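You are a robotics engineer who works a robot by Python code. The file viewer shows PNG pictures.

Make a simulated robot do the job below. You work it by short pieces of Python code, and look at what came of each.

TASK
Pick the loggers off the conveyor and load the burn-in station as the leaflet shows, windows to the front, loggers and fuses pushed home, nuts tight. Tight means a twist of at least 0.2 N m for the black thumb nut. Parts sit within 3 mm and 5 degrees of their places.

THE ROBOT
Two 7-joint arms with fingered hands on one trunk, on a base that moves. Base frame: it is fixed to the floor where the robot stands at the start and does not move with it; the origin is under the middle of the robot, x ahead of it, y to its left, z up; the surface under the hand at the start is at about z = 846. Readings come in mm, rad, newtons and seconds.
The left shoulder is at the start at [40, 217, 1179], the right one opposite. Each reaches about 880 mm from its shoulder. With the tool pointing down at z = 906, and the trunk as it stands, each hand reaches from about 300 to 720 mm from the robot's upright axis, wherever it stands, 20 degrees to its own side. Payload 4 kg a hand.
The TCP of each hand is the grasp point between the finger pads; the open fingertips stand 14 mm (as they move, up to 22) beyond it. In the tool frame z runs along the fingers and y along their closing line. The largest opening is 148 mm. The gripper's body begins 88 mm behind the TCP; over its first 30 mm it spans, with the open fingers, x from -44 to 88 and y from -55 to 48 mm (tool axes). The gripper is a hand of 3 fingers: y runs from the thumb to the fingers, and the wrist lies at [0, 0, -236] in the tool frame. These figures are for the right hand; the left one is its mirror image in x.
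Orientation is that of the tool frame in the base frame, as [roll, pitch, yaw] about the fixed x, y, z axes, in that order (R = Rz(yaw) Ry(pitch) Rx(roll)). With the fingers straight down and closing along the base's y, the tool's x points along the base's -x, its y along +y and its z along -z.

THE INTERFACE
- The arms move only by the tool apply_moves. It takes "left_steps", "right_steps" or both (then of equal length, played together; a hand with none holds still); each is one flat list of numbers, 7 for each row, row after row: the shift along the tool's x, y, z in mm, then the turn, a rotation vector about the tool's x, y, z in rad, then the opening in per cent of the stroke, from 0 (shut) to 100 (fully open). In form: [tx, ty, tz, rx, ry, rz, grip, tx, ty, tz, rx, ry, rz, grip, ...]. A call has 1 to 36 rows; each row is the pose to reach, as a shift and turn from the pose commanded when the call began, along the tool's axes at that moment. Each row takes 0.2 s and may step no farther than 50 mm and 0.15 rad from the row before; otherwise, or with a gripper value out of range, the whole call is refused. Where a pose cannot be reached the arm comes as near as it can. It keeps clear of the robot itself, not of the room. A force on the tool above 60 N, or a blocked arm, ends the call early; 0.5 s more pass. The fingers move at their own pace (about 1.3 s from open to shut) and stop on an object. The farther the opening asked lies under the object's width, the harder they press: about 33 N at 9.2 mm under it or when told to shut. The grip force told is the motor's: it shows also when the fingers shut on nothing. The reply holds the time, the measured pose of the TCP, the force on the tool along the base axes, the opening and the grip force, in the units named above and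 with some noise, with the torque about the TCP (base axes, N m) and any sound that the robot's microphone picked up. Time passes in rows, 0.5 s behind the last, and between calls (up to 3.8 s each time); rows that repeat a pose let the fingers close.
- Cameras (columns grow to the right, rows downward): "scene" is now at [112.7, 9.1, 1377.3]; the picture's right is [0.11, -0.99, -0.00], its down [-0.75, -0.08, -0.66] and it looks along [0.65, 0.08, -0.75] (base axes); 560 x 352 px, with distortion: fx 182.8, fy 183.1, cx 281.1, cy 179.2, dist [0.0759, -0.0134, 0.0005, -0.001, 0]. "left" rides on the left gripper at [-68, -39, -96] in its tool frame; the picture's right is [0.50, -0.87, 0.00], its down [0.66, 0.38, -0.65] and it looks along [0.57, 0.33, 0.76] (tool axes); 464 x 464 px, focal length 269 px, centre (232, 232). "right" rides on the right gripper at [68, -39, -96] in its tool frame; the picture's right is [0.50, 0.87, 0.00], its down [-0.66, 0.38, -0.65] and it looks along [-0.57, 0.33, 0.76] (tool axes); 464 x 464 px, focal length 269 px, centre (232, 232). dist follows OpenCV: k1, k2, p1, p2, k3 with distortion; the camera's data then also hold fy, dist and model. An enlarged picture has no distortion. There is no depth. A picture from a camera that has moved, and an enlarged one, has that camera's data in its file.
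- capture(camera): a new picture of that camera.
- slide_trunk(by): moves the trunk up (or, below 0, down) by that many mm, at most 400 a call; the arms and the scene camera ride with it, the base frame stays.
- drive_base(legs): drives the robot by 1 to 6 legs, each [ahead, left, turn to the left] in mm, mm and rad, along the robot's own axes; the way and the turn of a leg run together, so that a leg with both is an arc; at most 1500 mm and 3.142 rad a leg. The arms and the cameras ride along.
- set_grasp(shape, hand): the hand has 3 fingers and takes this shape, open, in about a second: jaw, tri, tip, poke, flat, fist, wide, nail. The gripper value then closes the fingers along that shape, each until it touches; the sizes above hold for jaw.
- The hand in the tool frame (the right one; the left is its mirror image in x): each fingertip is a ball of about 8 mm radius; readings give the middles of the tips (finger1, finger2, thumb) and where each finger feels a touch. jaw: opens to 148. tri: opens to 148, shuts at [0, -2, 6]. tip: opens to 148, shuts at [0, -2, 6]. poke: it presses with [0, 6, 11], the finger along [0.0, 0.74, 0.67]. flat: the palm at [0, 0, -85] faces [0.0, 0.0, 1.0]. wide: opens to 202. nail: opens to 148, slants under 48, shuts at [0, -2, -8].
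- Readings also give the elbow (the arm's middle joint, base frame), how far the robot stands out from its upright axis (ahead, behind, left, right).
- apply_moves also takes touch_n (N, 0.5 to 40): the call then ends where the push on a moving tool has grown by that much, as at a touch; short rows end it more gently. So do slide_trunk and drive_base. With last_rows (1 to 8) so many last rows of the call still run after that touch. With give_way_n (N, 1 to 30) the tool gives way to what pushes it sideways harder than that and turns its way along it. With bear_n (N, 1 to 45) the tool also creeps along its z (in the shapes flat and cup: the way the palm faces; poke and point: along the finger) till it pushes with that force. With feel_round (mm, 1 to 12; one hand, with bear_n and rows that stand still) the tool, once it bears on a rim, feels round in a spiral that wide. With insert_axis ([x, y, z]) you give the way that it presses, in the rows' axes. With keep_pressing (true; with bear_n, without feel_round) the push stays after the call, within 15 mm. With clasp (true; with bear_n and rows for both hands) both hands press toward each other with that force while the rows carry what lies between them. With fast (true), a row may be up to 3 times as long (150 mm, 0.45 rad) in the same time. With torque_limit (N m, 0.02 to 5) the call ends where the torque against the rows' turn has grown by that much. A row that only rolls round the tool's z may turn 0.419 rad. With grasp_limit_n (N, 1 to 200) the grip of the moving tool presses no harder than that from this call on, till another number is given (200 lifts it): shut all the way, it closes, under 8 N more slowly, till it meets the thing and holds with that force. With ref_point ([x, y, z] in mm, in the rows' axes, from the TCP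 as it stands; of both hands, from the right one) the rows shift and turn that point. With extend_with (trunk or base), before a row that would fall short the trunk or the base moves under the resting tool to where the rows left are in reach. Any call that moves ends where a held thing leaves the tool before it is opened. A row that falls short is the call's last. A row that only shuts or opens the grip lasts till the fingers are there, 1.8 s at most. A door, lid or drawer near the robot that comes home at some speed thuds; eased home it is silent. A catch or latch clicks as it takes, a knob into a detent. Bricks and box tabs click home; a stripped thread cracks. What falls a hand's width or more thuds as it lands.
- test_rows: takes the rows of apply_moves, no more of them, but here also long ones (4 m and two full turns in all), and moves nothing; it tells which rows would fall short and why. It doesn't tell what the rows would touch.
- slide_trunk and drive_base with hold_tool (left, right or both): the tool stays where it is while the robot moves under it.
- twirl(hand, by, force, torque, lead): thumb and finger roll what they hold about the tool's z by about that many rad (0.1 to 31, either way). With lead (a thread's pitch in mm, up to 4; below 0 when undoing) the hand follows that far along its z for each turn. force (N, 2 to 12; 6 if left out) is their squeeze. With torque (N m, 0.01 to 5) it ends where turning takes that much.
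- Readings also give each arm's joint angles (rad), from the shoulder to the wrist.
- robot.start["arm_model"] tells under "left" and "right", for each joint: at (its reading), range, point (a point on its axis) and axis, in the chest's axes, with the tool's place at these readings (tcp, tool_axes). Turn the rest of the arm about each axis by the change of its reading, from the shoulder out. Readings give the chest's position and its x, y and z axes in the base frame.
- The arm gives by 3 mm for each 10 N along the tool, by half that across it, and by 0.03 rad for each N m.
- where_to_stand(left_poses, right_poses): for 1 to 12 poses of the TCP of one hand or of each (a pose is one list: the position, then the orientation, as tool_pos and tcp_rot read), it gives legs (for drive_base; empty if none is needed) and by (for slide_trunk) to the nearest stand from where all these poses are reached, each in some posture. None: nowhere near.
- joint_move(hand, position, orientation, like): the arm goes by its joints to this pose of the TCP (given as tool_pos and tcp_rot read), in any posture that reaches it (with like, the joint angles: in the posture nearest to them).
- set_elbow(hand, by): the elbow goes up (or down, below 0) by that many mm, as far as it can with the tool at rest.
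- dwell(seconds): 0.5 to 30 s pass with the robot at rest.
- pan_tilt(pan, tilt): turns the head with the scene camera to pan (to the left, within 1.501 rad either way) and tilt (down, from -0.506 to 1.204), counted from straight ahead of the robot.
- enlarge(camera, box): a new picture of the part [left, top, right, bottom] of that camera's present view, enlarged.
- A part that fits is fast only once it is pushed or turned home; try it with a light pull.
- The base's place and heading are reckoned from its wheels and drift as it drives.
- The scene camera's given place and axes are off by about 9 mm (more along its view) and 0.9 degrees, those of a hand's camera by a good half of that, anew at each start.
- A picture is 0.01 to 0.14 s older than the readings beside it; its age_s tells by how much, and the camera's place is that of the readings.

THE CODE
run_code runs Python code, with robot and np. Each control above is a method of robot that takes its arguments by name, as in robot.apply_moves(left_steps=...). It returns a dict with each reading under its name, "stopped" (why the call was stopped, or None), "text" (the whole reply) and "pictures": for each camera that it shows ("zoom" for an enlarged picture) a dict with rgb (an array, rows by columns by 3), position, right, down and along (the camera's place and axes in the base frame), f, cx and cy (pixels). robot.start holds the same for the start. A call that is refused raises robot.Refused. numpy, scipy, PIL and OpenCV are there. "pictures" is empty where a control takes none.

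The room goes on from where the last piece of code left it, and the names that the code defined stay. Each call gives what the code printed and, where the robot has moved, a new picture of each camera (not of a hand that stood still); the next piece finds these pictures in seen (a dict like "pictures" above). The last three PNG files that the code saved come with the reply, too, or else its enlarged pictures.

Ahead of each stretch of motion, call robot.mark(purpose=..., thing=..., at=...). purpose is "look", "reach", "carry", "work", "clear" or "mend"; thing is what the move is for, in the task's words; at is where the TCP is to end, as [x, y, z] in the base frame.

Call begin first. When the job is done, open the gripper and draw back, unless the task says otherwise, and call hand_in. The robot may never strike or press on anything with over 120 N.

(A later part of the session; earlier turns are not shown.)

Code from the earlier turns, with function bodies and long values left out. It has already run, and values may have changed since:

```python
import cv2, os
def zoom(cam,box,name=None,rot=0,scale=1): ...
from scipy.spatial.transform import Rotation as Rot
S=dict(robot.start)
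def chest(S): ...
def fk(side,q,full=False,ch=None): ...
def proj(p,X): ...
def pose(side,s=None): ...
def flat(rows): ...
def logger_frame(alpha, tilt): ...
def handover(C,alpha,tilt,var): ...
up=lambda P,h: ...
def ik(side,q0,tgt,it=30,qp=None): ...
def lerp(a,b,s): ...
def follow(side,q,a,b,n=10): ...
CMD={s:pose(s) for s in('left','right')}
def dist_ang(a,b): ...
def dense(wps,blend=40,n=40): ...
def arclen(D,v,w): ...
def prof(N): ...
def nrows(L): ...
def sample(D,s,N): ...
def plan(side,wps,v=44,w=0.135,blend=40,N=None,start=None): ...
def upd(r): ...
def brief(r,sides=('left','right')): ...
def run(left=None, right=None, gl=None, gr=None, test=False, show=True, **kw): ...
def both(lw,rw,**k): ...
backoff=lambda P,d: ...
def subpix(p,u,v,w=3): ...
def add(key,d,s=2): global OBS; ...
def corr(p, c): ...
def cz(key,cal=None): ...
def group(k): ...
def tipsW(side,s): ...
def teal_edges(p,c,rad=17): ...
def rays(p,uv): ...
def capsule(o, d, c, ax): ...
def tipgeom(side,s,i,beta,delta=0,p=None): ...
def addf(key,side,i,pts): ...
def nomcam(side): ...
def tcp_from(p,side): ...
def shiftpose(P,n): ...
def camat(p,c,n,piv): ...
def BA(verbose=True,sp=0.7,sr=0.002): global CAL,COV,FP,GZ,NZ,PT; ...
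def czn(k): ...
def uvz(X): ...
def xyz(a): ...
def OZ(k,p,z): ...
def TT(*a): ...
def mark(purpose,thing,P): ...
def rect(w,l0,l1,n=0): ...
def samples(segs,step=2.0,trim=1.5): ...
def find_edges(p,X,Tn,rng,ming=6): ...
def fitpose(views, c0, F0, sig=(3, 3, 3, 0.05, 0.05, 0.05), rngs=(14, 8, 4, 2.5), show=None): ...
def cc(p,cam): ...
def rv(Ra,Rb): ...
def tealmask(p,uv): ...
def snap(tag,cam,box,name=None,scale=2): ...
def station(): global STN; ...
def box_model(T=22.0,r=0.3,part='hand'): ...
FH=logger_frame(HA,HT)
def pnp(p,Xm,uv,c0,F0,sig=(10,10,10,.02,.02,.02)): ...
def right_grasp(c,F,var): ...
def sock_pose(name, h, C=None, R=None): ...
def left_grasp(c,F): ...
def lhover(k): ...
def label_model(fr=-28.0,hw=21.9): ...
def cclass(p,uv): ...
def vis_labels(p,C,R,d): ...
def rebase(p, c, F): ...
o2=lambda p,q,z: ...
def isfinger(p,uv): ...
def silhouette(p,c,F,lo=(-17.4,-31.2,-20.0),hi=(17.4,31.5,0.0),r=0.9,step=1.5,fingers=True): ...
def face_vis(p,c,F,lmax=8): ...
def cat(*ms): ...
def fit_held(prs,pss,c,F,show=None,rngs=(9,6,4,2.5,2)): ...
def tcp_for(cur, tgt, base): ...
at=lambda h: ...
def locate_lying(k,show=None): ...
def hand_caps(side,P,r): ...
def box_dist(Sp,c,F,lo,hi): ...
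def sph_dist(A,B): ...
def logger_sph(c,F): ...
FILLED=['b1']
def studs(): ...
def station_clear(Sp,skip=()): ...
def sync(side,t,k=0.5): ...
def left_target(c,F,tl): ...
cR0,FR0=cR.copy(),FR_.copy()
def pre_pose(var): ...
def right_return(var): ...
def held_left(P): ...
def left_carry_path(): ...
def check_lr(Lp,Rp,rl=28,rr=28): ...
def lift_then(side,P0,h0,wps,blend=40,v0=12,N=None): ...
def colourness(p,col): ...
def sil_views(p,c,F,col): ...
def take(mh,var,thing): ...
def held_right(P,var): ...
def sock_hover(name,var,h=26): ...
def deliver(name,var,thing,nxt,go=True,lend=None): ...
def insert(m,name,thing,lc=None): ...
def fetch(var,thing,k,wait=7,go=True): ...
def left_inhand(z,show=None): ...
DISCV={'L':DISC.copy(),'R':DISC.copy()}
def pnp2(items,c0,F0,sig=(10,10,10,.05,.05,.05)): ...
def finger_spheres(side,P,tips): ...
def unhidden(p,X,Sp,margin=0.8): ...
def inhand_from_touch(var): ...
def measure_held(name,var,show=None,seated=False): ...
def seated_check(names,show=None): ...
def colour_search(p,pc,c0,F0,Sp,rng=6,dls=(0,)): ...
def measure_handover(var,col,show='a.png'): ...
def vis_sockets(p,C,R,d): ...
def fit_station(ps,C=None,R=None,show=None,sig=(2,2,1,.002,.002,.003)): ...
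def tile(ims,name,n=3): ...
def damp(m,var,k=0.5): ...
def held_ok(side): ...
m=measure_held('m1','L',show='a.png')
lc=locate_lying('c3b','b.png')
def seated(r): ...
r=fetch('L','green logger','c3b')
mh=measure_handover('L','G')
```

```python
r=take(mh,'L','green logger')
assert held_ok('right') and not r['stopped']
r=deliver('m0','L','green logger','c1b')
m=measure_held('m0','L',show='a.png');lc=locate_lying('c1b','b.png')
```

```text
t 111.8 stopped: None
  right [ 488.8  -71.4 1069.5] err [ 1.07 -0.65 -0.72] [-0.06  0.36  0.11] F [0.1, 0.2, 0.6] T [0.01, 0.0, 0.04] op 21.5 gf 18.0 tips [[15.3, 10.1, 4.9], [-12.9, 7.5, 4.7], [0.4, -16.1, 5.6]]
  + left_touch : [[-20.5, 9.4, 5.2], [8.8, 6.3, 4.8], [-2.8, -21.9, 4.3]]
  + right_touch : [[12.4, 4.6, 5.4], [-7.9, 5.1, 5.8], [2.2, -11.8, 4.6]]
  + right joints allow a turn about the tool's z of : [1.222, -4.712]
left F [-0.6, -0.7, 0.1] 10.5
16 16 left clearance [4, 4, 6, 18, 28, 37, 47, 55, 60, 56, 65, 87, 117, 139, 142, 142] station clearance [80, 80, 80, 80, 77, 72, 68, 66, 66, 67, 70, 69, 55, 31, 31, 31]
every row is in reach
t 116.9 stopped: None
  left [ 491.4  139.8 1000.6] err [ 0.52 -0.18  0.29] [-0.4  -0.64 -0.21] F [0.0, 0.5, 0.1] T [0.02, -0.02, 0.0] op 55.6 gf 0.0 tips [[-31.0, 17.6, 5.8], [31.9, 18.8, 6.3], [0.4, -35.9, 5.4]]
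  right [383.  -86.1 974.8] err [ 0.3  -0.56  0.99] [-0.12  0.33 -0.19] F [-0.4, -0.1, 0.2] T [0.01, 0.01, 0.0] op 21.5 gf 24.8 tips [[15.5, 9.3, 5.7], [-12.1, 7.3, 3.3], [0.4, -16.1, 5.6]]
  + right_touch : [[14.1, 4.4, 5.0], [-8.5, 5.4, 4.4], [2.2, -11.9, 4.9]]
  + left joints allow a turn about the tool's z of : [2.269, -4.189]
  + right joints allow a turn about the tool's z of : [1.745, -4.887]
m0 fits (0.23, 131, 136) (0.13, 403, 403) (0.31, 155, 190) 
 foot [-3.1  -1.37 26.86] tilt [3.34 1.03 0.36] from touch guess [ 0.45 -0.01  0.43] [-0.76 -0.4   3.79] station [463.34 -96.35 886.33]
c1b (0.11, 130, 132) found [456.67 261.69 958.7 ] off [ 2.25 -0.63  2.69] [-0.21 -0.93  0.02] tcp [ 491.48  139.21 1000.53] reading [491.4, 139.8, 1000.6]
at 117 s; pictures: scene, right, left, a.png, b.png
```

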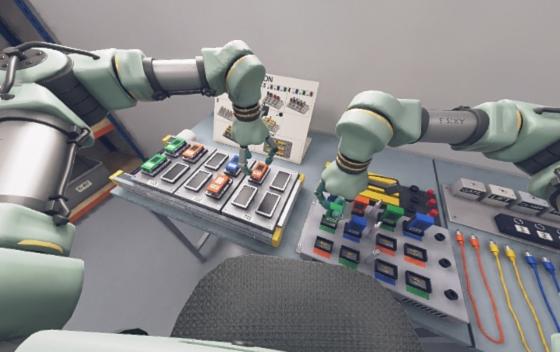

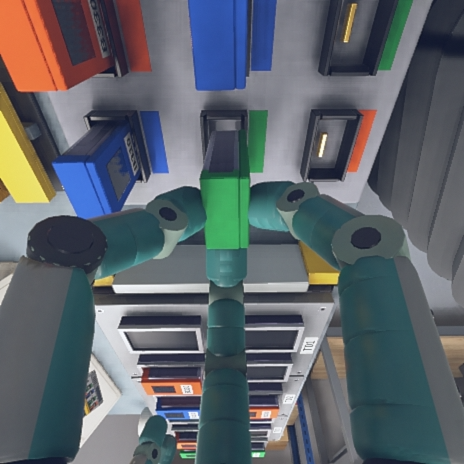

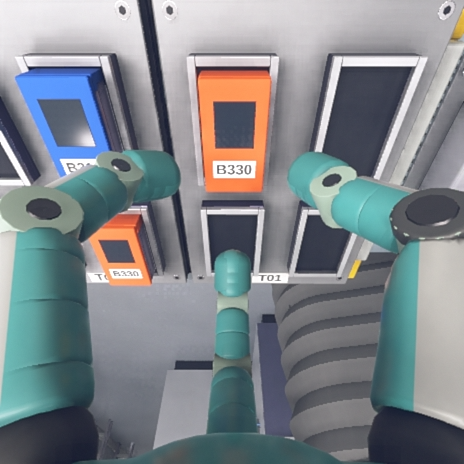

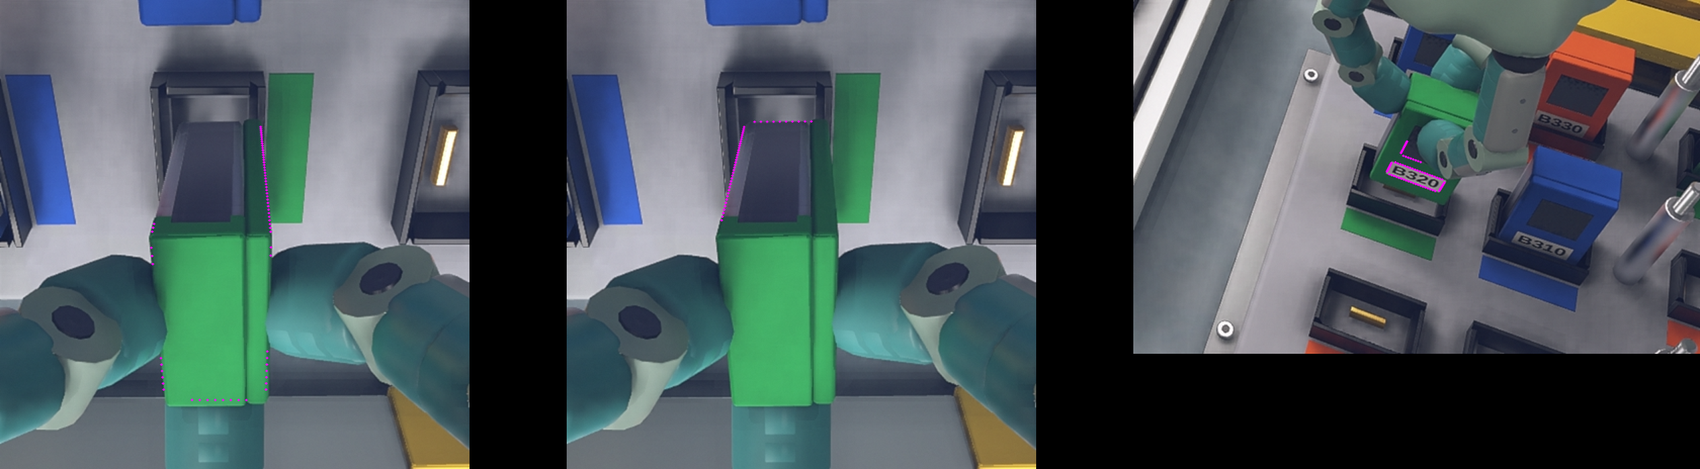

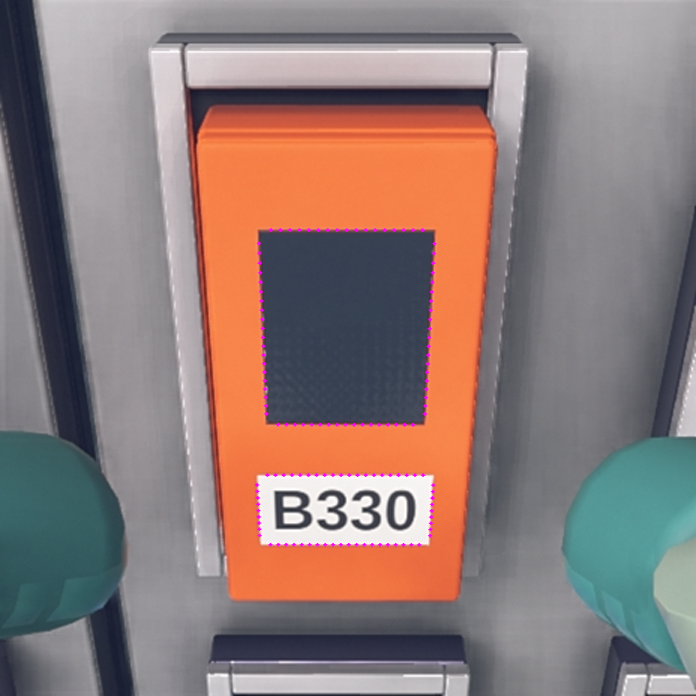

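```python
def sync(side,t,k=0.5):
    meas=(t+pose(side)[0])/2;CMD[side]=lerp(CMD[side],(meas,pose(side)[1]),k);return meas
r=insert(damp(m,'L',.55),'m0','green logger',lc)
assert seated(r)
FILLED.append('m0')
r=fetch('R','orange logger','c1b')
mh=measure_handover('R','O');seated_check(['m0'],'b.png')
```

```text
t 119.8 stopped: stopped in row 12 (right hand): the force on the tool changed by as much as was asked; the commanded pose now lies on the row's line, as far along as the tool got
  left [490.8 139.2 956. ] err [-0.18  0.15 -0.13] [ 0.09 -0.45 -0.24] F [0.4, 0.1, 0.0] T [0.04, -0.03, 0.0] op 40.6 gf 0.1 tips [[-27.3, 14.9, 6.3], [21.1, 11.9, 5.3], [0.9, -27.9, 6.1]]
  right [386.9 -83.5 947.7] err [1.13 0.02 9.05] [-0.41  0.08  0.23] F [-0.2, 2.1, 1.7] T [-0.02, 0.02, 0.0] op 22.2 gf 24.8 tips [[14.9, 8.9, 5.8], [-12.1, 7.3, 3.3], [-0.2, -15.7, 4.5]]
  + right_touch : [[12.9, 5.0, 4.6], [-8.0, 5.3, 4.0], [2.4, -11.7, 4.0]]
  + left joints allow a turn about the tool's z of : [2.443, -4.189]
  + right joints allow a turn about the tool's z of : [1.745, -5.061]
  + heard : snap
  + stopped in row 12 (right hand) : the force on the tool changed by as much as was asked; the commanded pose now lies on the row's line, as far along as the tool got
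height of foot by the arm [1.11 0.06 0.55] heard snap
20 17 hands [88, 72, 64, 62, 46, 33, 26, 23] station [1, 1, 1, 1, 7, 17, 41, 68, 78] lying [33, 35, 39, 44, 69, 96, 99, 99, 99, 99, 99, 99, 99, 99]
every row is in reach
t 125.8 stopped: None
  left [ 458.2  -33.2 1046. ] err [-1.55 -0.96  0.95] [ 0.15 -0.36 -0.31] F [0.3, -0.4, -0.4] T [0.0, 0.02, 0.01] op 36.0 gf 10.4 tips [[-24.9, 14.1, 5.3], [14.2, 8.0, 4.4], [0.4, -26.4, 4.7]]
  right [ 488.5  -98.5 1096. ] err [-1.65 -1.25 -1.  ] [-0.08  0.25 -0.06] F [-0.4, -0.7, 0.3] T [-0.02, 0.01, 0.01] op 39.6 gf 0.0 tips [[24.5, 13.5, 5.4], [-24.0, 13.6, 6.0], [0.5, -28.1, 6.1]]
  + left_touch : [[-22.0, 9.8, 4.6], [8.8, 5.9, 5.8], [-2.3, -21.3, 5.7]]
  + left joints allow a turn about the tool's z of : [3.665, -4.363]
  + right joints allow a turn about the tool's z of : [2.269, -3.665]
left sees (0.14, 132, 132) in hand [ 1.53 22.86  1.13] [-1.29 -0.15 -0.01] world [ 467.06  -45.41 1062.28]
right sees 86 shift from guess [ 0.   -0.01 -1.  ] from usual [ 1.17  1.01 -4.35] [-0.32 -0.25  0.63]
m0 (0.08, 77, 100) off [-0.    0.26  0.39] [-0.32  1.28  0.46]
at 126 s; pictures: scene, right, left, a.png, b.png
```

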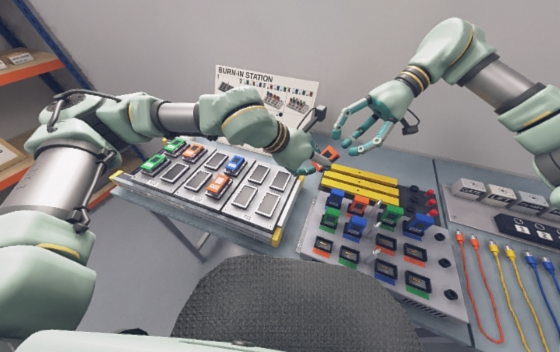

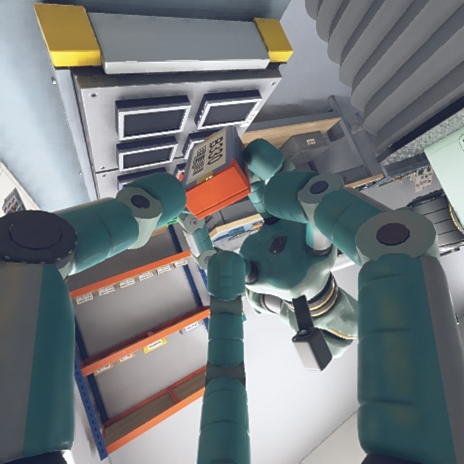

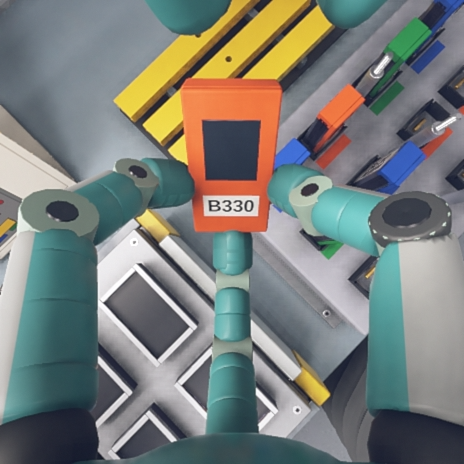

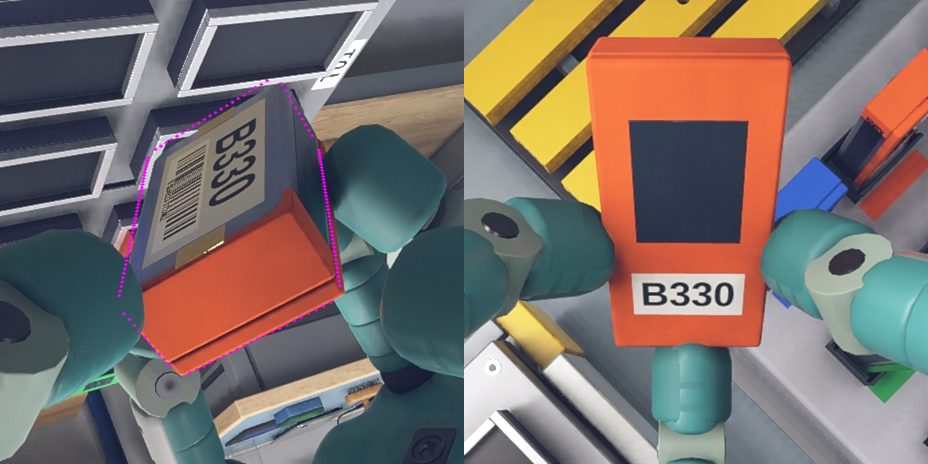

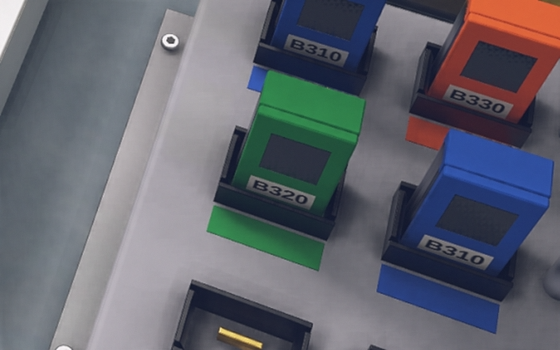

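```python
DISCV['R']=DISCV['R']+FH@[.3,-1.6,0]
mh=measure_handover('R','O',None)
r=take(mh,'R','orange logger')
assert held_ok('right') and not r['stopped']
r=deliver('m2','R','orange logger','c2f')
m=measure_held('m2','R',show='a.png');lc=locate_lying('c2f','b.png')
```

```text
left sees (0.14, 132, 132) in hand [ 1.53 22.86  1.13] [-1.29 -0.14 -0.01] world [ 467.06  -45.41 1062.28]
right sees 86 shift from guess [0.5  0.01 0.  ] from usual [ 1.97 -0.58 -3.35] [-0.32 -0.25  0.63]
t 128.6 stopped: None
  right [ 478.2  -76.3 1070.6] err [-0.33 -0.64 -0.38] [-0.02  0.12  0.12] F [-2.3, -1.2, 0.3] T [-0.06, 0.02, 0.01] op 20.4 gf 17.3 tips [[14.3, 9.2, 6.1], [-14.9, 9.3, 5.2], [-0.2, -17.2, 5.1]]
  + left_touch : [[-21.9, 10.4, 4.8], [9.1, 6.0, 4.8], [-2.4, -21.1, 5.1]]
  + right_touch : [[10.0, 5.9, 5.8], [-12.1, 4.4, 5.4], [-3.4, -13.8, 4.8]]
  + right joints allow a turn about the tool's z of : [2.094, -3.84]
left F [1.0, 0.2, 0.6] 14.3
16 16 left clearance [4, 4, 6, 17, 32, 59, 94, 133, 171, 215, 263, 314, 360, 384, 386, 386] station clearance [81, 81, 81, 81, 76, 68, 66, 65, 63, 52, 45, 45, 36, 20, 20, 20]
every row is in reach
t 134.0 stopped: None
  left [ 423.9  248.6 1001.5] err [ 1.43 -1.36  1.19] [ 0.   -0.36 -0.27] F [-0.3, 0.1, 0.3] T [0.0, -0.01, 0.01] op 55.3 gf 0.1 tips [[-31.1, 18.7, 5.8], [30.8, 18.2, 5.6], [0.0, -36.2, 5.4]]
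  right [ 344.  -241.9  973.7] err [ 1.96 -1.82  0.18] [0.12 0.29 0.08] F [0.7, 0.1, 0.0] T [-0.01, -0.01, 0.0] op 20.3 gf 17.4 tips [[13.8, 8.0, 4.9], [-14.6, 7.9, 5.5], [0.1, -18.2, 6.1]]
  + right_touch : [[9.1, 4.7, 4.4], [-13.0, 2.6, 4.7], [-2.5, -14.3, 5.8]]
  + left joints allow a turn about the tool's z of : [2.269, -4.363]
  + right joints allow a turn about the tool's z of : [3.142, -3.665]
m2 fits (0.15, 236, 237) (0.16, 459, 461) (0.42, 119, 146) 
 foot [-0.21  1.53 27.65] tilt [-2.16  1.64 -1.24] from touch guess [0.69 2.3  1.92] [-1.51  1.26 -2.25] station [462.73 -96.12 887.77]
c2f (0.14, 129, 132) found [361.65 350.57 959.48] off [ 1.77 -0.27  3.47] [-0.2  -1.01  0.05] tcp [ 423.04  248.79 1002.35] reading [423.9, 248.6, 1001.5]
at 134 s; pictures: scene, right, left, a.png, b.png
```

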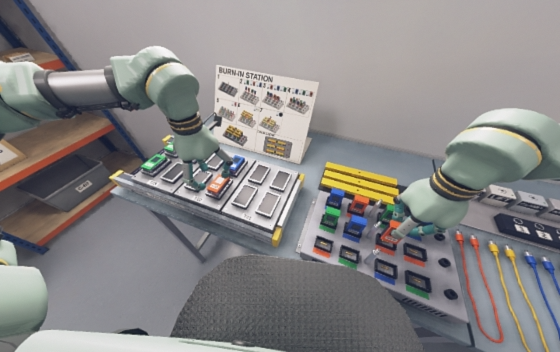

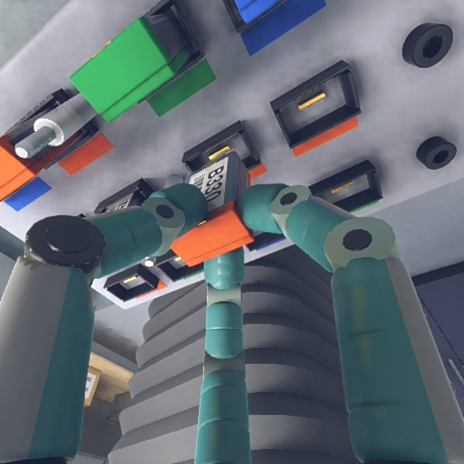

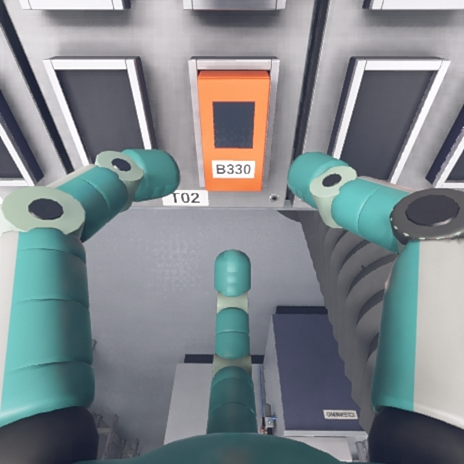

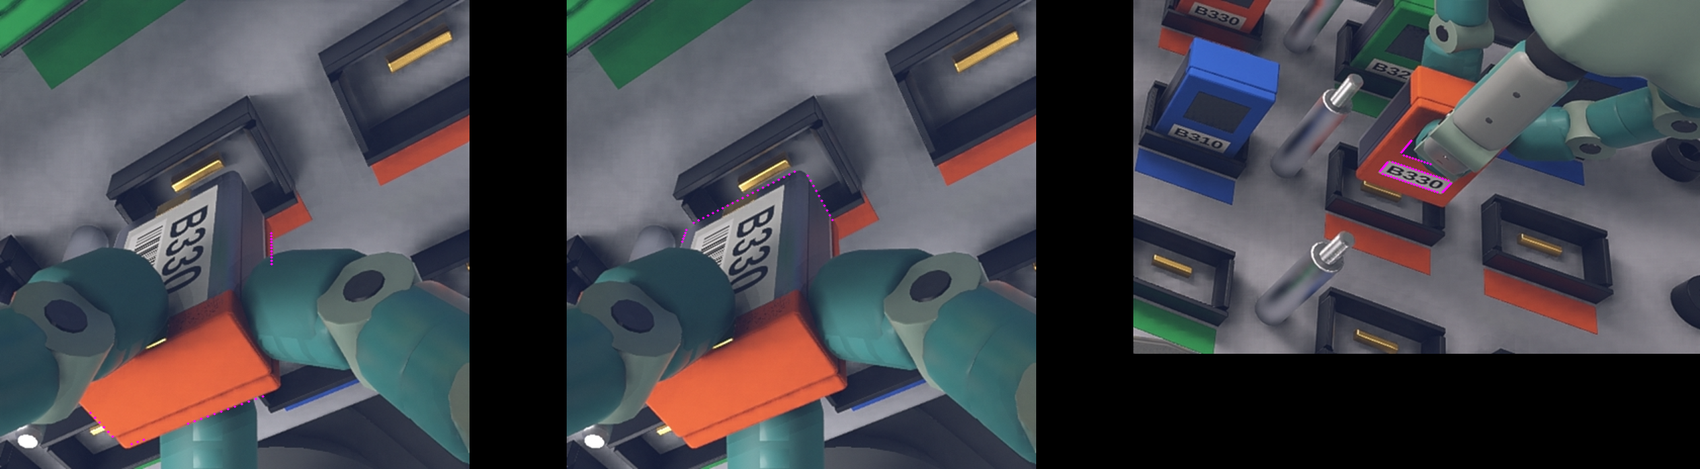

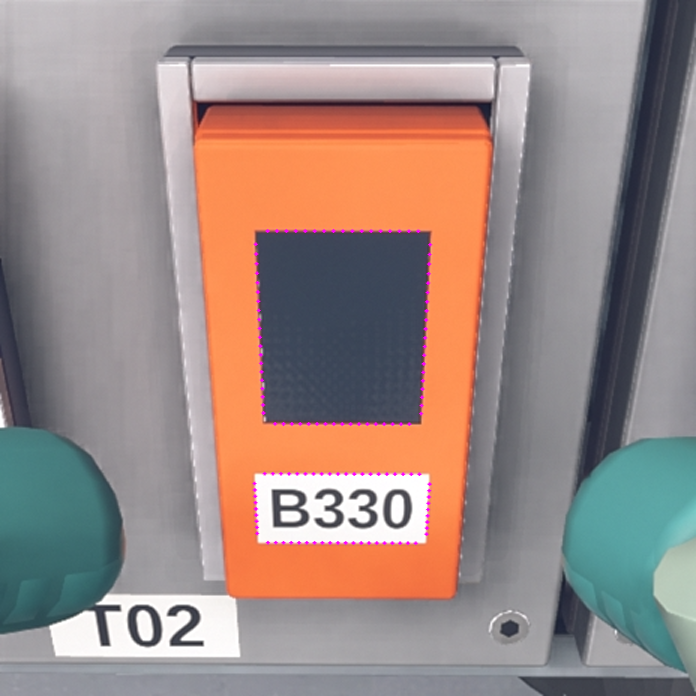

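```python
r=insert(damp(m,'R',.5),'m2','orange logger',lc)
assert seated(r)
FILLED.append('m2')
r=fetch('R','orange logger','c2f')
mh=measure_handover('R','O');seated_check(['m2'],'b.png')
```

```text
t 137.0 stopped: stopped in row 12 (right hand): the force on the tool changed by as much as was asked; the commanded pose now lies on the row's line, as far along as the tool got
  left [421.9 249.8 955.8] err [-0.76  0.7  -0.65] [ 0.12 -0.32 -0.32] F [0.3, 0.1, 0.3] T [-0.01, 0.03, -0.03] op 35.7 gf 2.5 tips [[-24.3, 14.4, 5.7], [19.0, 10.6, 6.0], [0.2, -26.7, 5.9]]
  right [ 342.6 -244.7  945.5] err [ 0.86 -1.68  8.16] [-0.12 -0.24  0.05] F [-0.8, -0.9, 1.6] T [0.01, -0.04, 0.06] op 21.5 gf 25.4 tips [[13.6, 7.5, 5.4], [-14.8, 7.7, 5.0], [0.4, -18.3, 5.9]]
  + left_touch : [[-22.1, 9.5, 5.7], [13.3, 7.2, 5.7], [-3.1, -21.3, 6.7]]
  + right_touch : [[9.2, 4.0, 5.1], [-13.0, 3.8, 5.7], [-1.7, -14.2, 4.5]]
  + left joints allow a turn about the tool's z of : [2.443, -4.189]
  + right joints allow a turn about the tool's z of : [3.142, -3.665]
  + heard : snap
  + stopped in row 12 (right hand) : the force on the tool changed by as much as was asked; the commanded pose now lies on the row's line, as far along as the tool got
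height of foot by the arm [ 0.85 -1.68 -0.34] heard snap
21 18 hands [201, 161, 128, 93, 64, 41, 28, 23] station [3, 3, 3, 3, 7, 18, 45, 60, 65] lying [29, 29, 29, 32, 49, 64, 76, 87, 99, 99, 99, 99, 99, 99, 99]
every row is in reach
t 143.3 stopped: None
  left [ 457.1  -33.  1044.5] err [-2.65 -0.76 -0.55] [-0.14 -0.37 -0.35] F [-0.5, 0.0, -0.9] T [0.03, 0.0, 0.01] op 34.8 gf 14.8 tips [[-23.7, 14.1, 6.3], [15.5, 9.8, 3.6], [-0.7, -26.3, 5.1]]
  right [ 487.5  -94.1 1096.9] err [-2.65  3.15 -0.1 ] [-0.37 -0.21  0.25] F [0.9, -0.7, 0.0] T [0.01, 0.0, 0.02] op 39.3 gf 0.1 tips [[23.9, 13.3, 5.4], [-23.2, 14.2, 5.7], [0.9, -27.7, 6.2]]
  + left_touch : [[-20.4, 9.4, 5.9], [11.0, 7.5, 4.7], [-3.3, -21.1, 6.0]]
  + left joints allow a turn about the tool's z of : [3.665, -4.363]
  + right joints allow a turn about the tool's z of : [2.269, -3.665]
left sees (0.13, 132, 132) in hand [ 1.2  20.64  2.12] [-2.13  0.02  0.23] world [ 464.12  -43.72 1059.81]
right sees 73 shift from guess [1.5  0.08 4.  ] from usual [ 1.27 -4.32  0.98] [-0.91  0.03  0.66]
m2 (0.23, 79, 100) off [-0.01  0.04  0.12] [-0.27  1.06 -0.94]
at 143 s; pictures: scene, right, left, a.png, b.png
```

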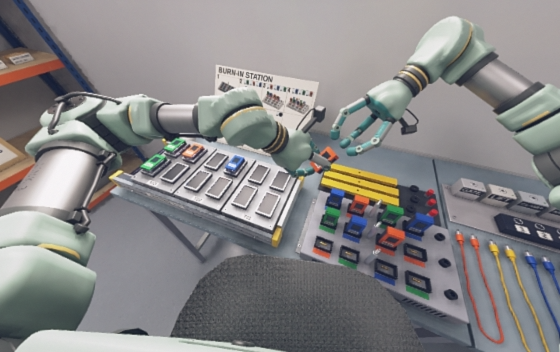

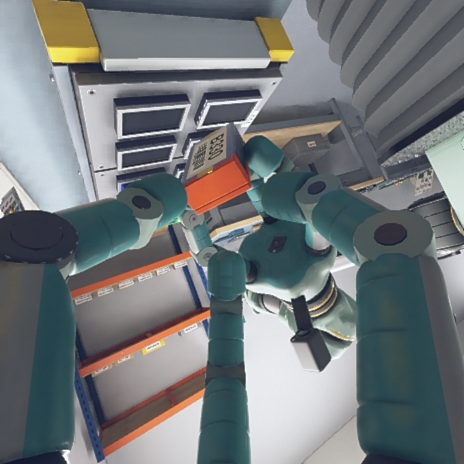

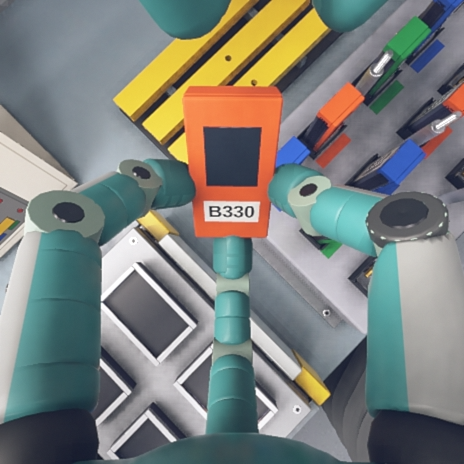

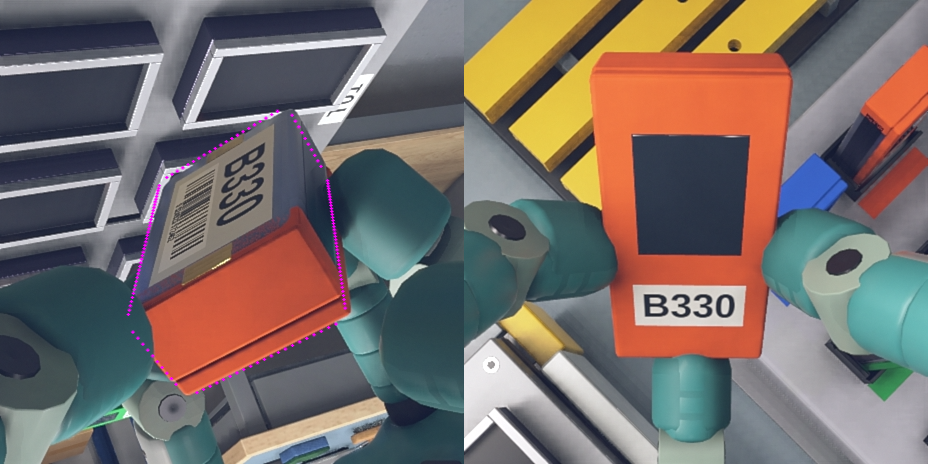

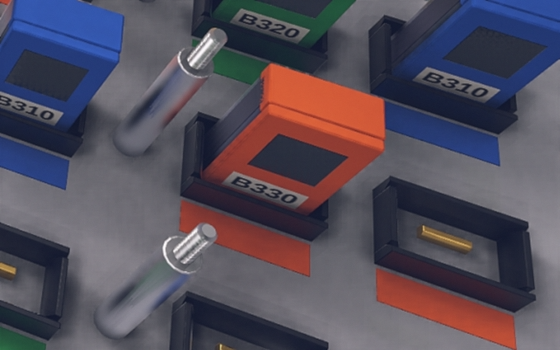

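```python
def best_tcp(side,t): return np.mean([t,pose(side)[0],fk(side,S[side+'_joint angles'],ch=chest(S))[0]+[5.35,-.3,-3]],0)
for side in('left','right'):
    t=tcp_from(robot.capture(camera=side)['pictures'][side],side)[0];print(side,t,pose(side)[0],fk(side,S[side+'_joint angles'],ch=chest(S))[0]+[5.35,-.3,-3],CMD[side][0])
def measure_handover(var,col,show='a.png'):
    zl=zoom('left',[140,60,330,290]);cL_,FL2=left_inhand(zl);tl=tcp_from(zl,'left')[0]
    z0=robot.capture(camera='right')['pictures']['right'];tr=tcp_from(z0,'right')
    c0=cL_+DISCV[var]+(best_tcp('left',tl)-tl)-(best_tcp('right',tr[0])-tr[0]);F0=Rot.from_rotvec(FH@np.radians([-1.0,0,-.1])).as_matrix()@FL2
    u,v=proj(cc(z0,'r'),c0+F0@[0,12,-10])[0]
    zr=zoom('right',[u-70,v-80,u+70,v+70]);p=cc(zr,'r');pc=colourness(p,col)
    c,sc=colour_search(p,pc,c0,F0,None)
    if show:
        P,Tn=silhouette(p,c,F0,hi=(17.4,31.5,-0.35),fingers=False);im=p['rgb'].copy()
        for a_ in proj(p,c+P@F0.T): cv2.circle(im,tuple(((a_-.5)*16).astype(int).tolist()),16,(255,0,255),-1,cv2.LINE_AA,4)
        tile([im,zl['rgb']],show,2)
    print('right sees',round(sc),'shift from guess',FH.T@(c-c0),'from usual',FH.T@(c-cR0),'from right tcp',FH.T@(c-tr[0]))
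    return c,F0,tr,c,sc
mh=measure_handover('R','O')
```

```text
left [ 456.66  -32.97 1043.66] [ 457.1  -33.  1044.5] [ 458.05  -32.1  1044.48] [ 459.75  -32.24 1045.05]
right [ 487.09  -93.09 1097.25] [ 487.5  -94.1 1096.9] [ 488.61  -92.71 1097.95] [ 490.15  -97.25 1097.  ]
left sees (0.13, 132, 132) in hand [ 1.2  20.64  2.12] [-2.14  0.02  0.23] world [ 464.12  -43.72 1059.81]
right sees 79 shift from guess [1.5  0.07 3.  ] from usual [ 1.48 -4.35  0.59] from right tcp [  6.4  -64.57   8.8 ]
at 143 s; pictures: a.png
```

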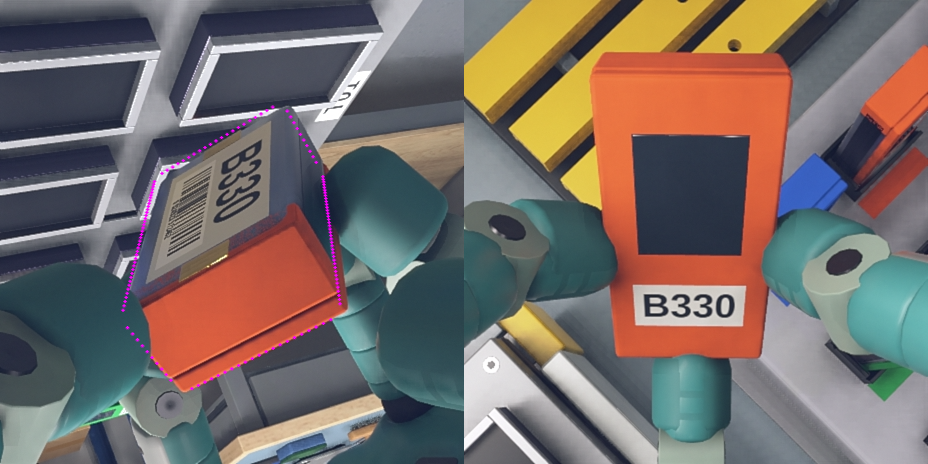

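```python
r=take(mh,'R','orange logger')
assert held_ok('right') and not r['stopped']
r=deliver('m3','R','orange logger','c5f')
m=measure_held('m3','R',show='a.png');lc=locate_lying('c5f','b.png')
```

```text
t 145.7 stopped: None
  right [ 475.4  -69.7 1069.1] err [-0.66  1.69 -0.8 ] [ 0.22 -0.04  0.13] F [-1.0, 0.8, -0.8] T [0.0, 0.02, -0.02] op 24.9 gf 22.0 tips [[18.0, 10.2, 4.5], [-13.7, 8.1, 6.6], [0.2, -22.7, 5.5]]
  + left_touch : [[-21.8, 9.8, 6.3], [11.8, 6.9, 4.7], [-3.1, -21.4, 6.2]]
  + right_touch : [[11.8, 7.2, 6.0], [-9.7, 1.9, 6.0], [-3.3, -17.0, 5.9]]
  + right joints allow a turn about the tool's z of : [2.094, -3.84]
left F [0.7, -1.1, -1.2] 14.7
19 17 left clearance [4, 4, 5, 15, 30, 62, 115, 181, 242, 306, 374, 443, 513, 573, 613, 656, 687] station clearance [83, 83, 83, 83, 76, 68, 66, 65, 60, 48, 49, 55, 61, 50, 31, 31, 31]
every row is in reach
t 151.5 stopped: None
  left [ 481.6  482.7 1001.3] err [-2.28  1.52  1.  ] [ 0.19 -0.6  -0.15] F [0.8, 0.3, -0.1] T [0.01, -0.01, -0.01] op 55.4 gf 0.1 tips [[-32.3, 18.7, 5.4], [31.2, 18.3, 6.1], [0.3, -36.4, 5.6]]
  right [ 324.1 -301.8  972.2] err [-1.15  2.11 -1.21] [-0.01 -0.11  0.14] F [-0.4, 0.0, -0.9] T [-0.02, -0.03, 0.02] op 24.2 gf 17.4 tips [[14.0, 8.4, 4.2], [-12.9, 7.4, 5.2], [0.2, -21.2, 4.6]]
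  + right_touch : [[9.9, 6.0, 4.1], [-9.0, 1.5, 5.1], [-2.0, -15.9, 4.8]]
  + left joints allow a turn about the tool's z of : [1.396, -5.061]
  + right joints allow a turn about the tool's z of : [3.316, -3.316]
m3 fits (0.11, 153, 153) (0.15, 410, 411) (0.31, 120, 154) 
 foot [-0.71  2.58 28.55] tilt [-2.38  0.74 -1.71] from touch guess [0.87 4.48 1.71] [-0.92  1.82 -2.59] station [461.12 -95.47 887.41]
c5f (0.16, 131, 132) found [361.45 591.01 959.61] off [2.09 0.94 3.61] [-0.33 -1.36  0.06] tcp [ 482.8   482.92 1001.58] reading [481.6, 482.7, 1001.3]
at 152 s; pictures: scene, right, left, a.png, b.png
```

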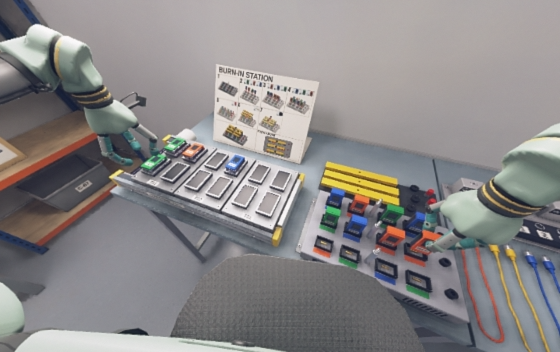

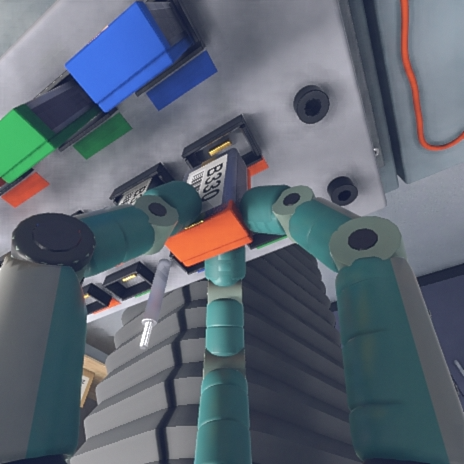

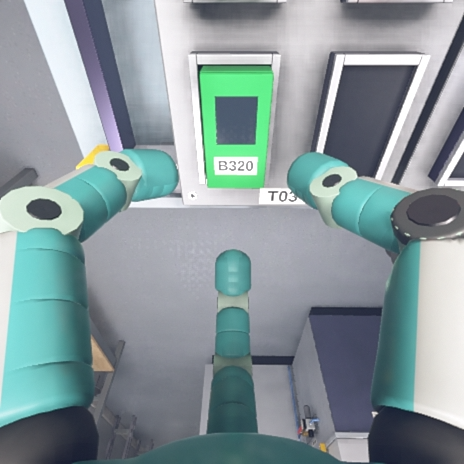

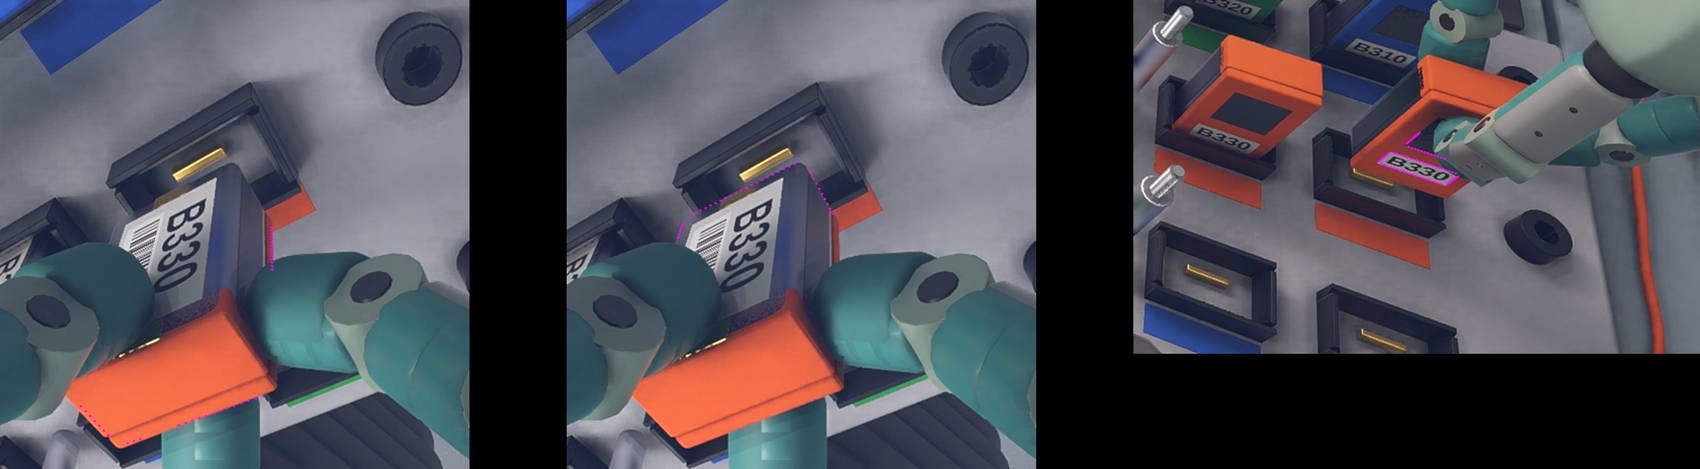

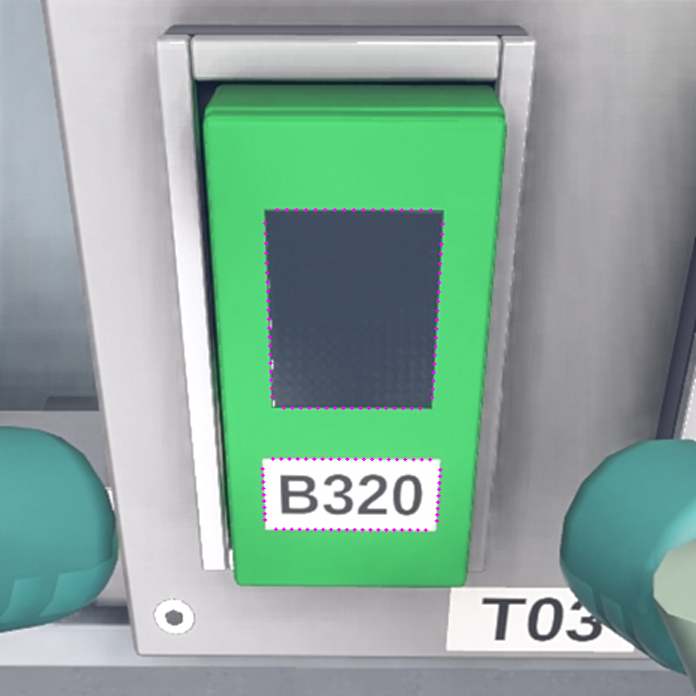

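```python
DISCV['R']=DISCV['R']+FH@[0,2.0,0]
r=insert(damp(m,'R',.5),'m3','orange logger',lc)
assert seated(r)
station();snap('rm3w','right',[0,0,464,380]);snap('rm3h','right',[260,80,380,240])
FILLED.append('m3')
r=fetch('L','green logger','c5f')
mh=measure_handover('L','G');seated_check(['m3'],'b.png')
```

```text
t 154.7 stopped: stopped in row 13 (right hand): the force on the tool changed by as much as was asked; the commanded pose now lies on the row's line, as far along as the tool got
  left [484.7 481.5 957.7] err [1.03 0.11 0.83] [ 0.02 -0.41 -0.21] F [-0.3, 0.2, -0.2] T [0.01, 0.0, 0.02] op 37.1 gf 3.2 tips [[-24.5, 15.5, 6.2], [18.9, 11.2, 6.2], [-0.5, -27.2, 5.5]]
  right [ 324.8 -307.1  942.9] err [ 0.93 -0.98  7.29] [-0.31  0.03 -0.1 ] F [-2.6, 1.4, 1.2] T [0.0, 0.04, 0.0] op 24.6 gf 25.0 tips [[13.3, 8.7, 3.3], [-11.9, 7.6, 4.4], [-0.1, -19.0, 4.2]]
  + left_touch : [[-21.0, 9.2, 5.7], [13.2, 8.1, 5.4], [-3.6, -21.9, 5.9]]
  + right_touch : [[8.6, 5.5, 3.7], [-10.4, 3.6, 5.3], [-2.4, -14.8, 3.6]]
  + left joints allow a turn about the tool's z of : [1.396, -4.887]
  + right joints allow a turn about the tool's z of : [2.793, -3.316]
  + heard : snap
  + stopped in row 13 (right hand) : the force on the tool changed by as much as was asked; the commanded pose now lies on the row's line, as far along as the tool got
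height of foot by the arm [ 0.91 -0.98 -1.21] heard snap
24 23 hands [292, 246, 190, 134, 84, 49, 29, 24] station [5, 5, 5, 5, 7, 18, 48, 71, 78] lying [30, 30, 30, 33, 52, 66, 66, 74, 78, 70, 64, 67, 92, 99, 99, 99, 99, 99]
every row is in reach
t 161.5 stopped: None
  left [ 457.9  -33.9 1045.1] err [-1.85 -1.66  0.05] [ 0.07 -0.58 -0.08] F [-0.1, -0.3, -0.2] T [0.02, 0.01, 0.02] op 36.4 gf 14.9 tips [[-22.9, 13.6, 5.8], [16.0, 9.7, 4.7], [-0.7, -25.4, 5.1]]
  right [ 497.9  -91.7 1095.7] err [-0.37  0.81 -1.28] [-0.07 -0.03  0.02] F [1.2, 0.1, 0.6] T [0.02, 0.0, 0.02] op 41.8 gf 0.1 tips [[24.6, 13.6, 5.0], [-25.1, 14.3, 5.0], [-0.4, -27.5, 6.1]]
  + left_touch : [[-20.5, 9.5, 5.3], [11.6, 7.7, 4.8], [-3.3, -21.9, 5.2]]
  + left joints allow a turn about the tool's z of : [3.665, -4.363]
  + right joints allow a turn about the tool's z of : [1.222, -4.712]
left sees (0.13, 132, 132) in hand [ 0.78 20.34  1.36] [-0.72  0.14 -0.01] world [ 465.14  -43.42 1061.02]
right sees 90 shift from guess [ 1.    0.01 -0.5 ] from usual [-1.19 -0.69 -3.9 ] from right tcp [ -4.82 -62.25  10.49]
m3 (0.42, 89, 100) off [-0.01 -0.22  0.13] [ 0.13  0.66 -1.69]
at 162 s; pictures: scene, right, left, a.png, b.png
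```

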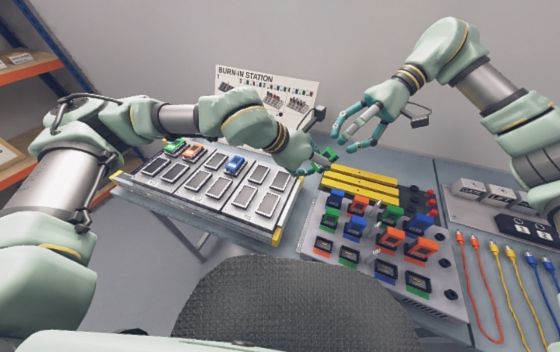

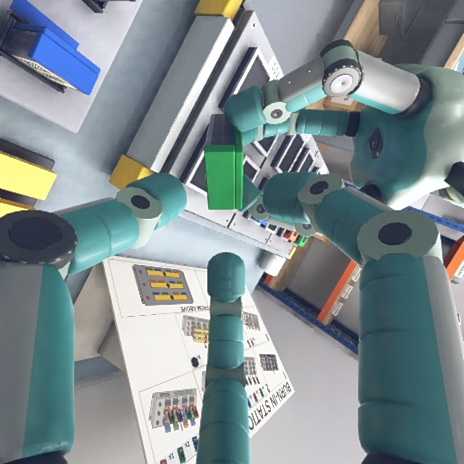

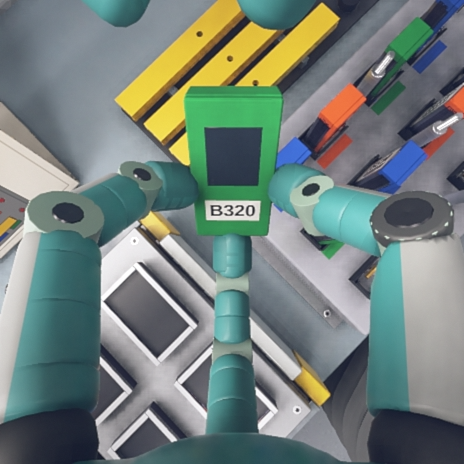

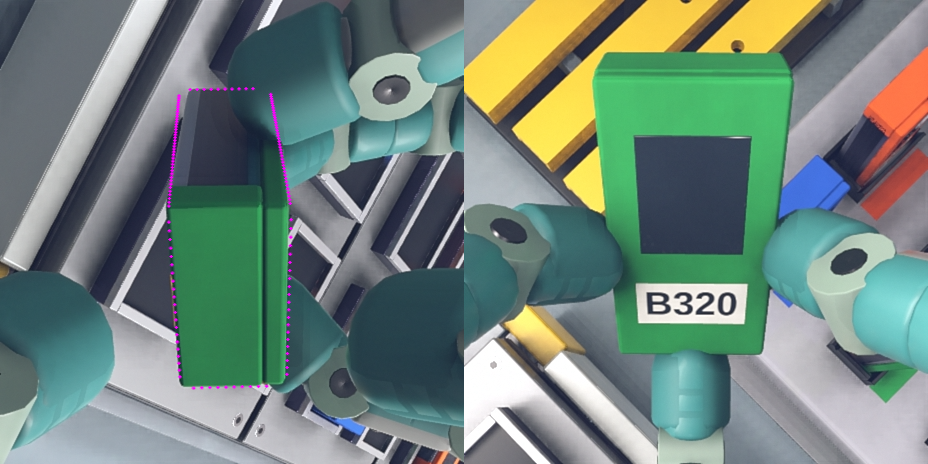

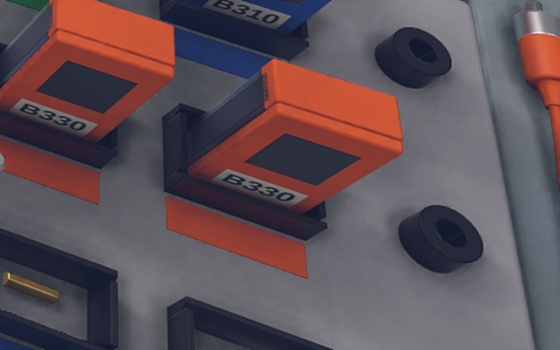

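```python
r=take(mh,'L','green logger')
assert held_ok('right') and not r['stopped']
for nm,var in(('f1','L'),('f0','L'),('f2','R'),('f3','R')):
    gs=sock_hover(nm,var);run(None,[(np.r_[gs[0][:2],1072],gs[1]),gs,sock_hover(nm,var,-8)],None,0,test=True)
r=deliver('f1','L','green logger','c4b')
m=measure_held('f1','L',show='a.png');lc=locate_lying('c4b','b.png')
```

```text
t 164.1 stopped: None
  right [ 484.6  -70.7 1070.9] err [-0.34  0.68 -0.21] [0.21 0.12 0.11] F [0.4, -1.6, 0.3] T [0.02, -0.03, 0.01] op 23.7 gf 18.3 tips [[16.0, 10.0, 5.1], [-15.5, 10.0, 3.5], [0.3, -15.6, 4.8]]
  + left_touch : [[-19.6, 9.4, 4.8], [11.6, 6.8, 5.6], [-3.7, -21.4, 4.9]]
  + right_touch : [[13.4, 6.1, 5.4], [-11.0, 6.8, 3.3], [2.8, -10.8, 4.4]]
  + right joints allow a turn about the tool's z of : [1.047, -4.887]
left F [-1.5, 0.9, 0.2] 15.0
every row is in reach
every row is in reach
right hand would fall short: row 2, 3 (row 2: joint 4 at its end (1 is at the shoulder); short by 95.0 mm and 0.017 rad; the last pose is in reach with the trunk moved by -150.0 mm; with extend_with the robot looks for a place from which the rows are in reach)
right hand would fall short: row 1, 2, 3 (row 1: joint 4 at its end (1 is at the shoulder); short by 8.0 mm and 0.052 rad; the last pose is in reach with the trunk moved by -150.0 mm; with extend_with the robot looks for a place from which the rows are in reach)
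17 16 left clearance [2, 2, 4, 16, 25, 47, 86, 126, 162, 208, 262, 321, 383, 432, 464, 465] station clearance [80, 80, 80, 80, 77, 72, 65, 61, 59, 60, 63, 60, 38, 20, 20, 20]
every row is in reach
t 169.7 stopped: None
  left [ 557.6  385.1 1004.2] err [ 1.24 -0.69  3.89] [-0.11 -0.62 -0.39] F [0.2, -0.3, 0.4] T [0.0, 0.02, 0.0] op 57.4 gf 0.1 tips [[-31.1, 17.0, 4.4], [30.7, 18.5, 6.1], [-0.3, -36.1, 5.9]]
  right [ 297.6 -130.5  973.8] err [-0.61  1.06  0.1 ] [0.13 0.17 0.04] F [-0.4, 0.3, 0.2] T [-0.01, 0.03, -0.02] op 22.7 gf 24.9 tips [[16.0, 10.0, 5.1], [-13.8, 9.1, 4.3], [0.3, -15.6, 4.8]]
  + right_touch : [[12.5, 6.8, 4.2], [-9.4, 7.5, 4.1], [1.7, -10.5, 4.3]]
  + left joints allow a turn about the tool's z of : [1.571, -4.887]
  + right joints allow a turn about the tool's z of : [1.571, -5.236]
f1 fits (0.13, 89, 101) (0.13, 315, 317) (0.36, 150, 186) 
 foot [-4.17  0.94 25.05] tilt [-0.1   0.41  0.52] from touch guess [ 1.13 -0.34  0.52] [-0.48 -0.45 -0.07] station [461.47 -95.29 886.36]
c4b (0.14, 130, 132) found [454.44 516.68 959.44] off [ 0.39 -0.02  3.44] [-0.29 -0.84 -0.75] tcp [ 557.01  384.06 1003.94] reading [557.6, 385.1, 1004.2]
at 170 s; pictures: scene, right, left, a.png, b.png
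```

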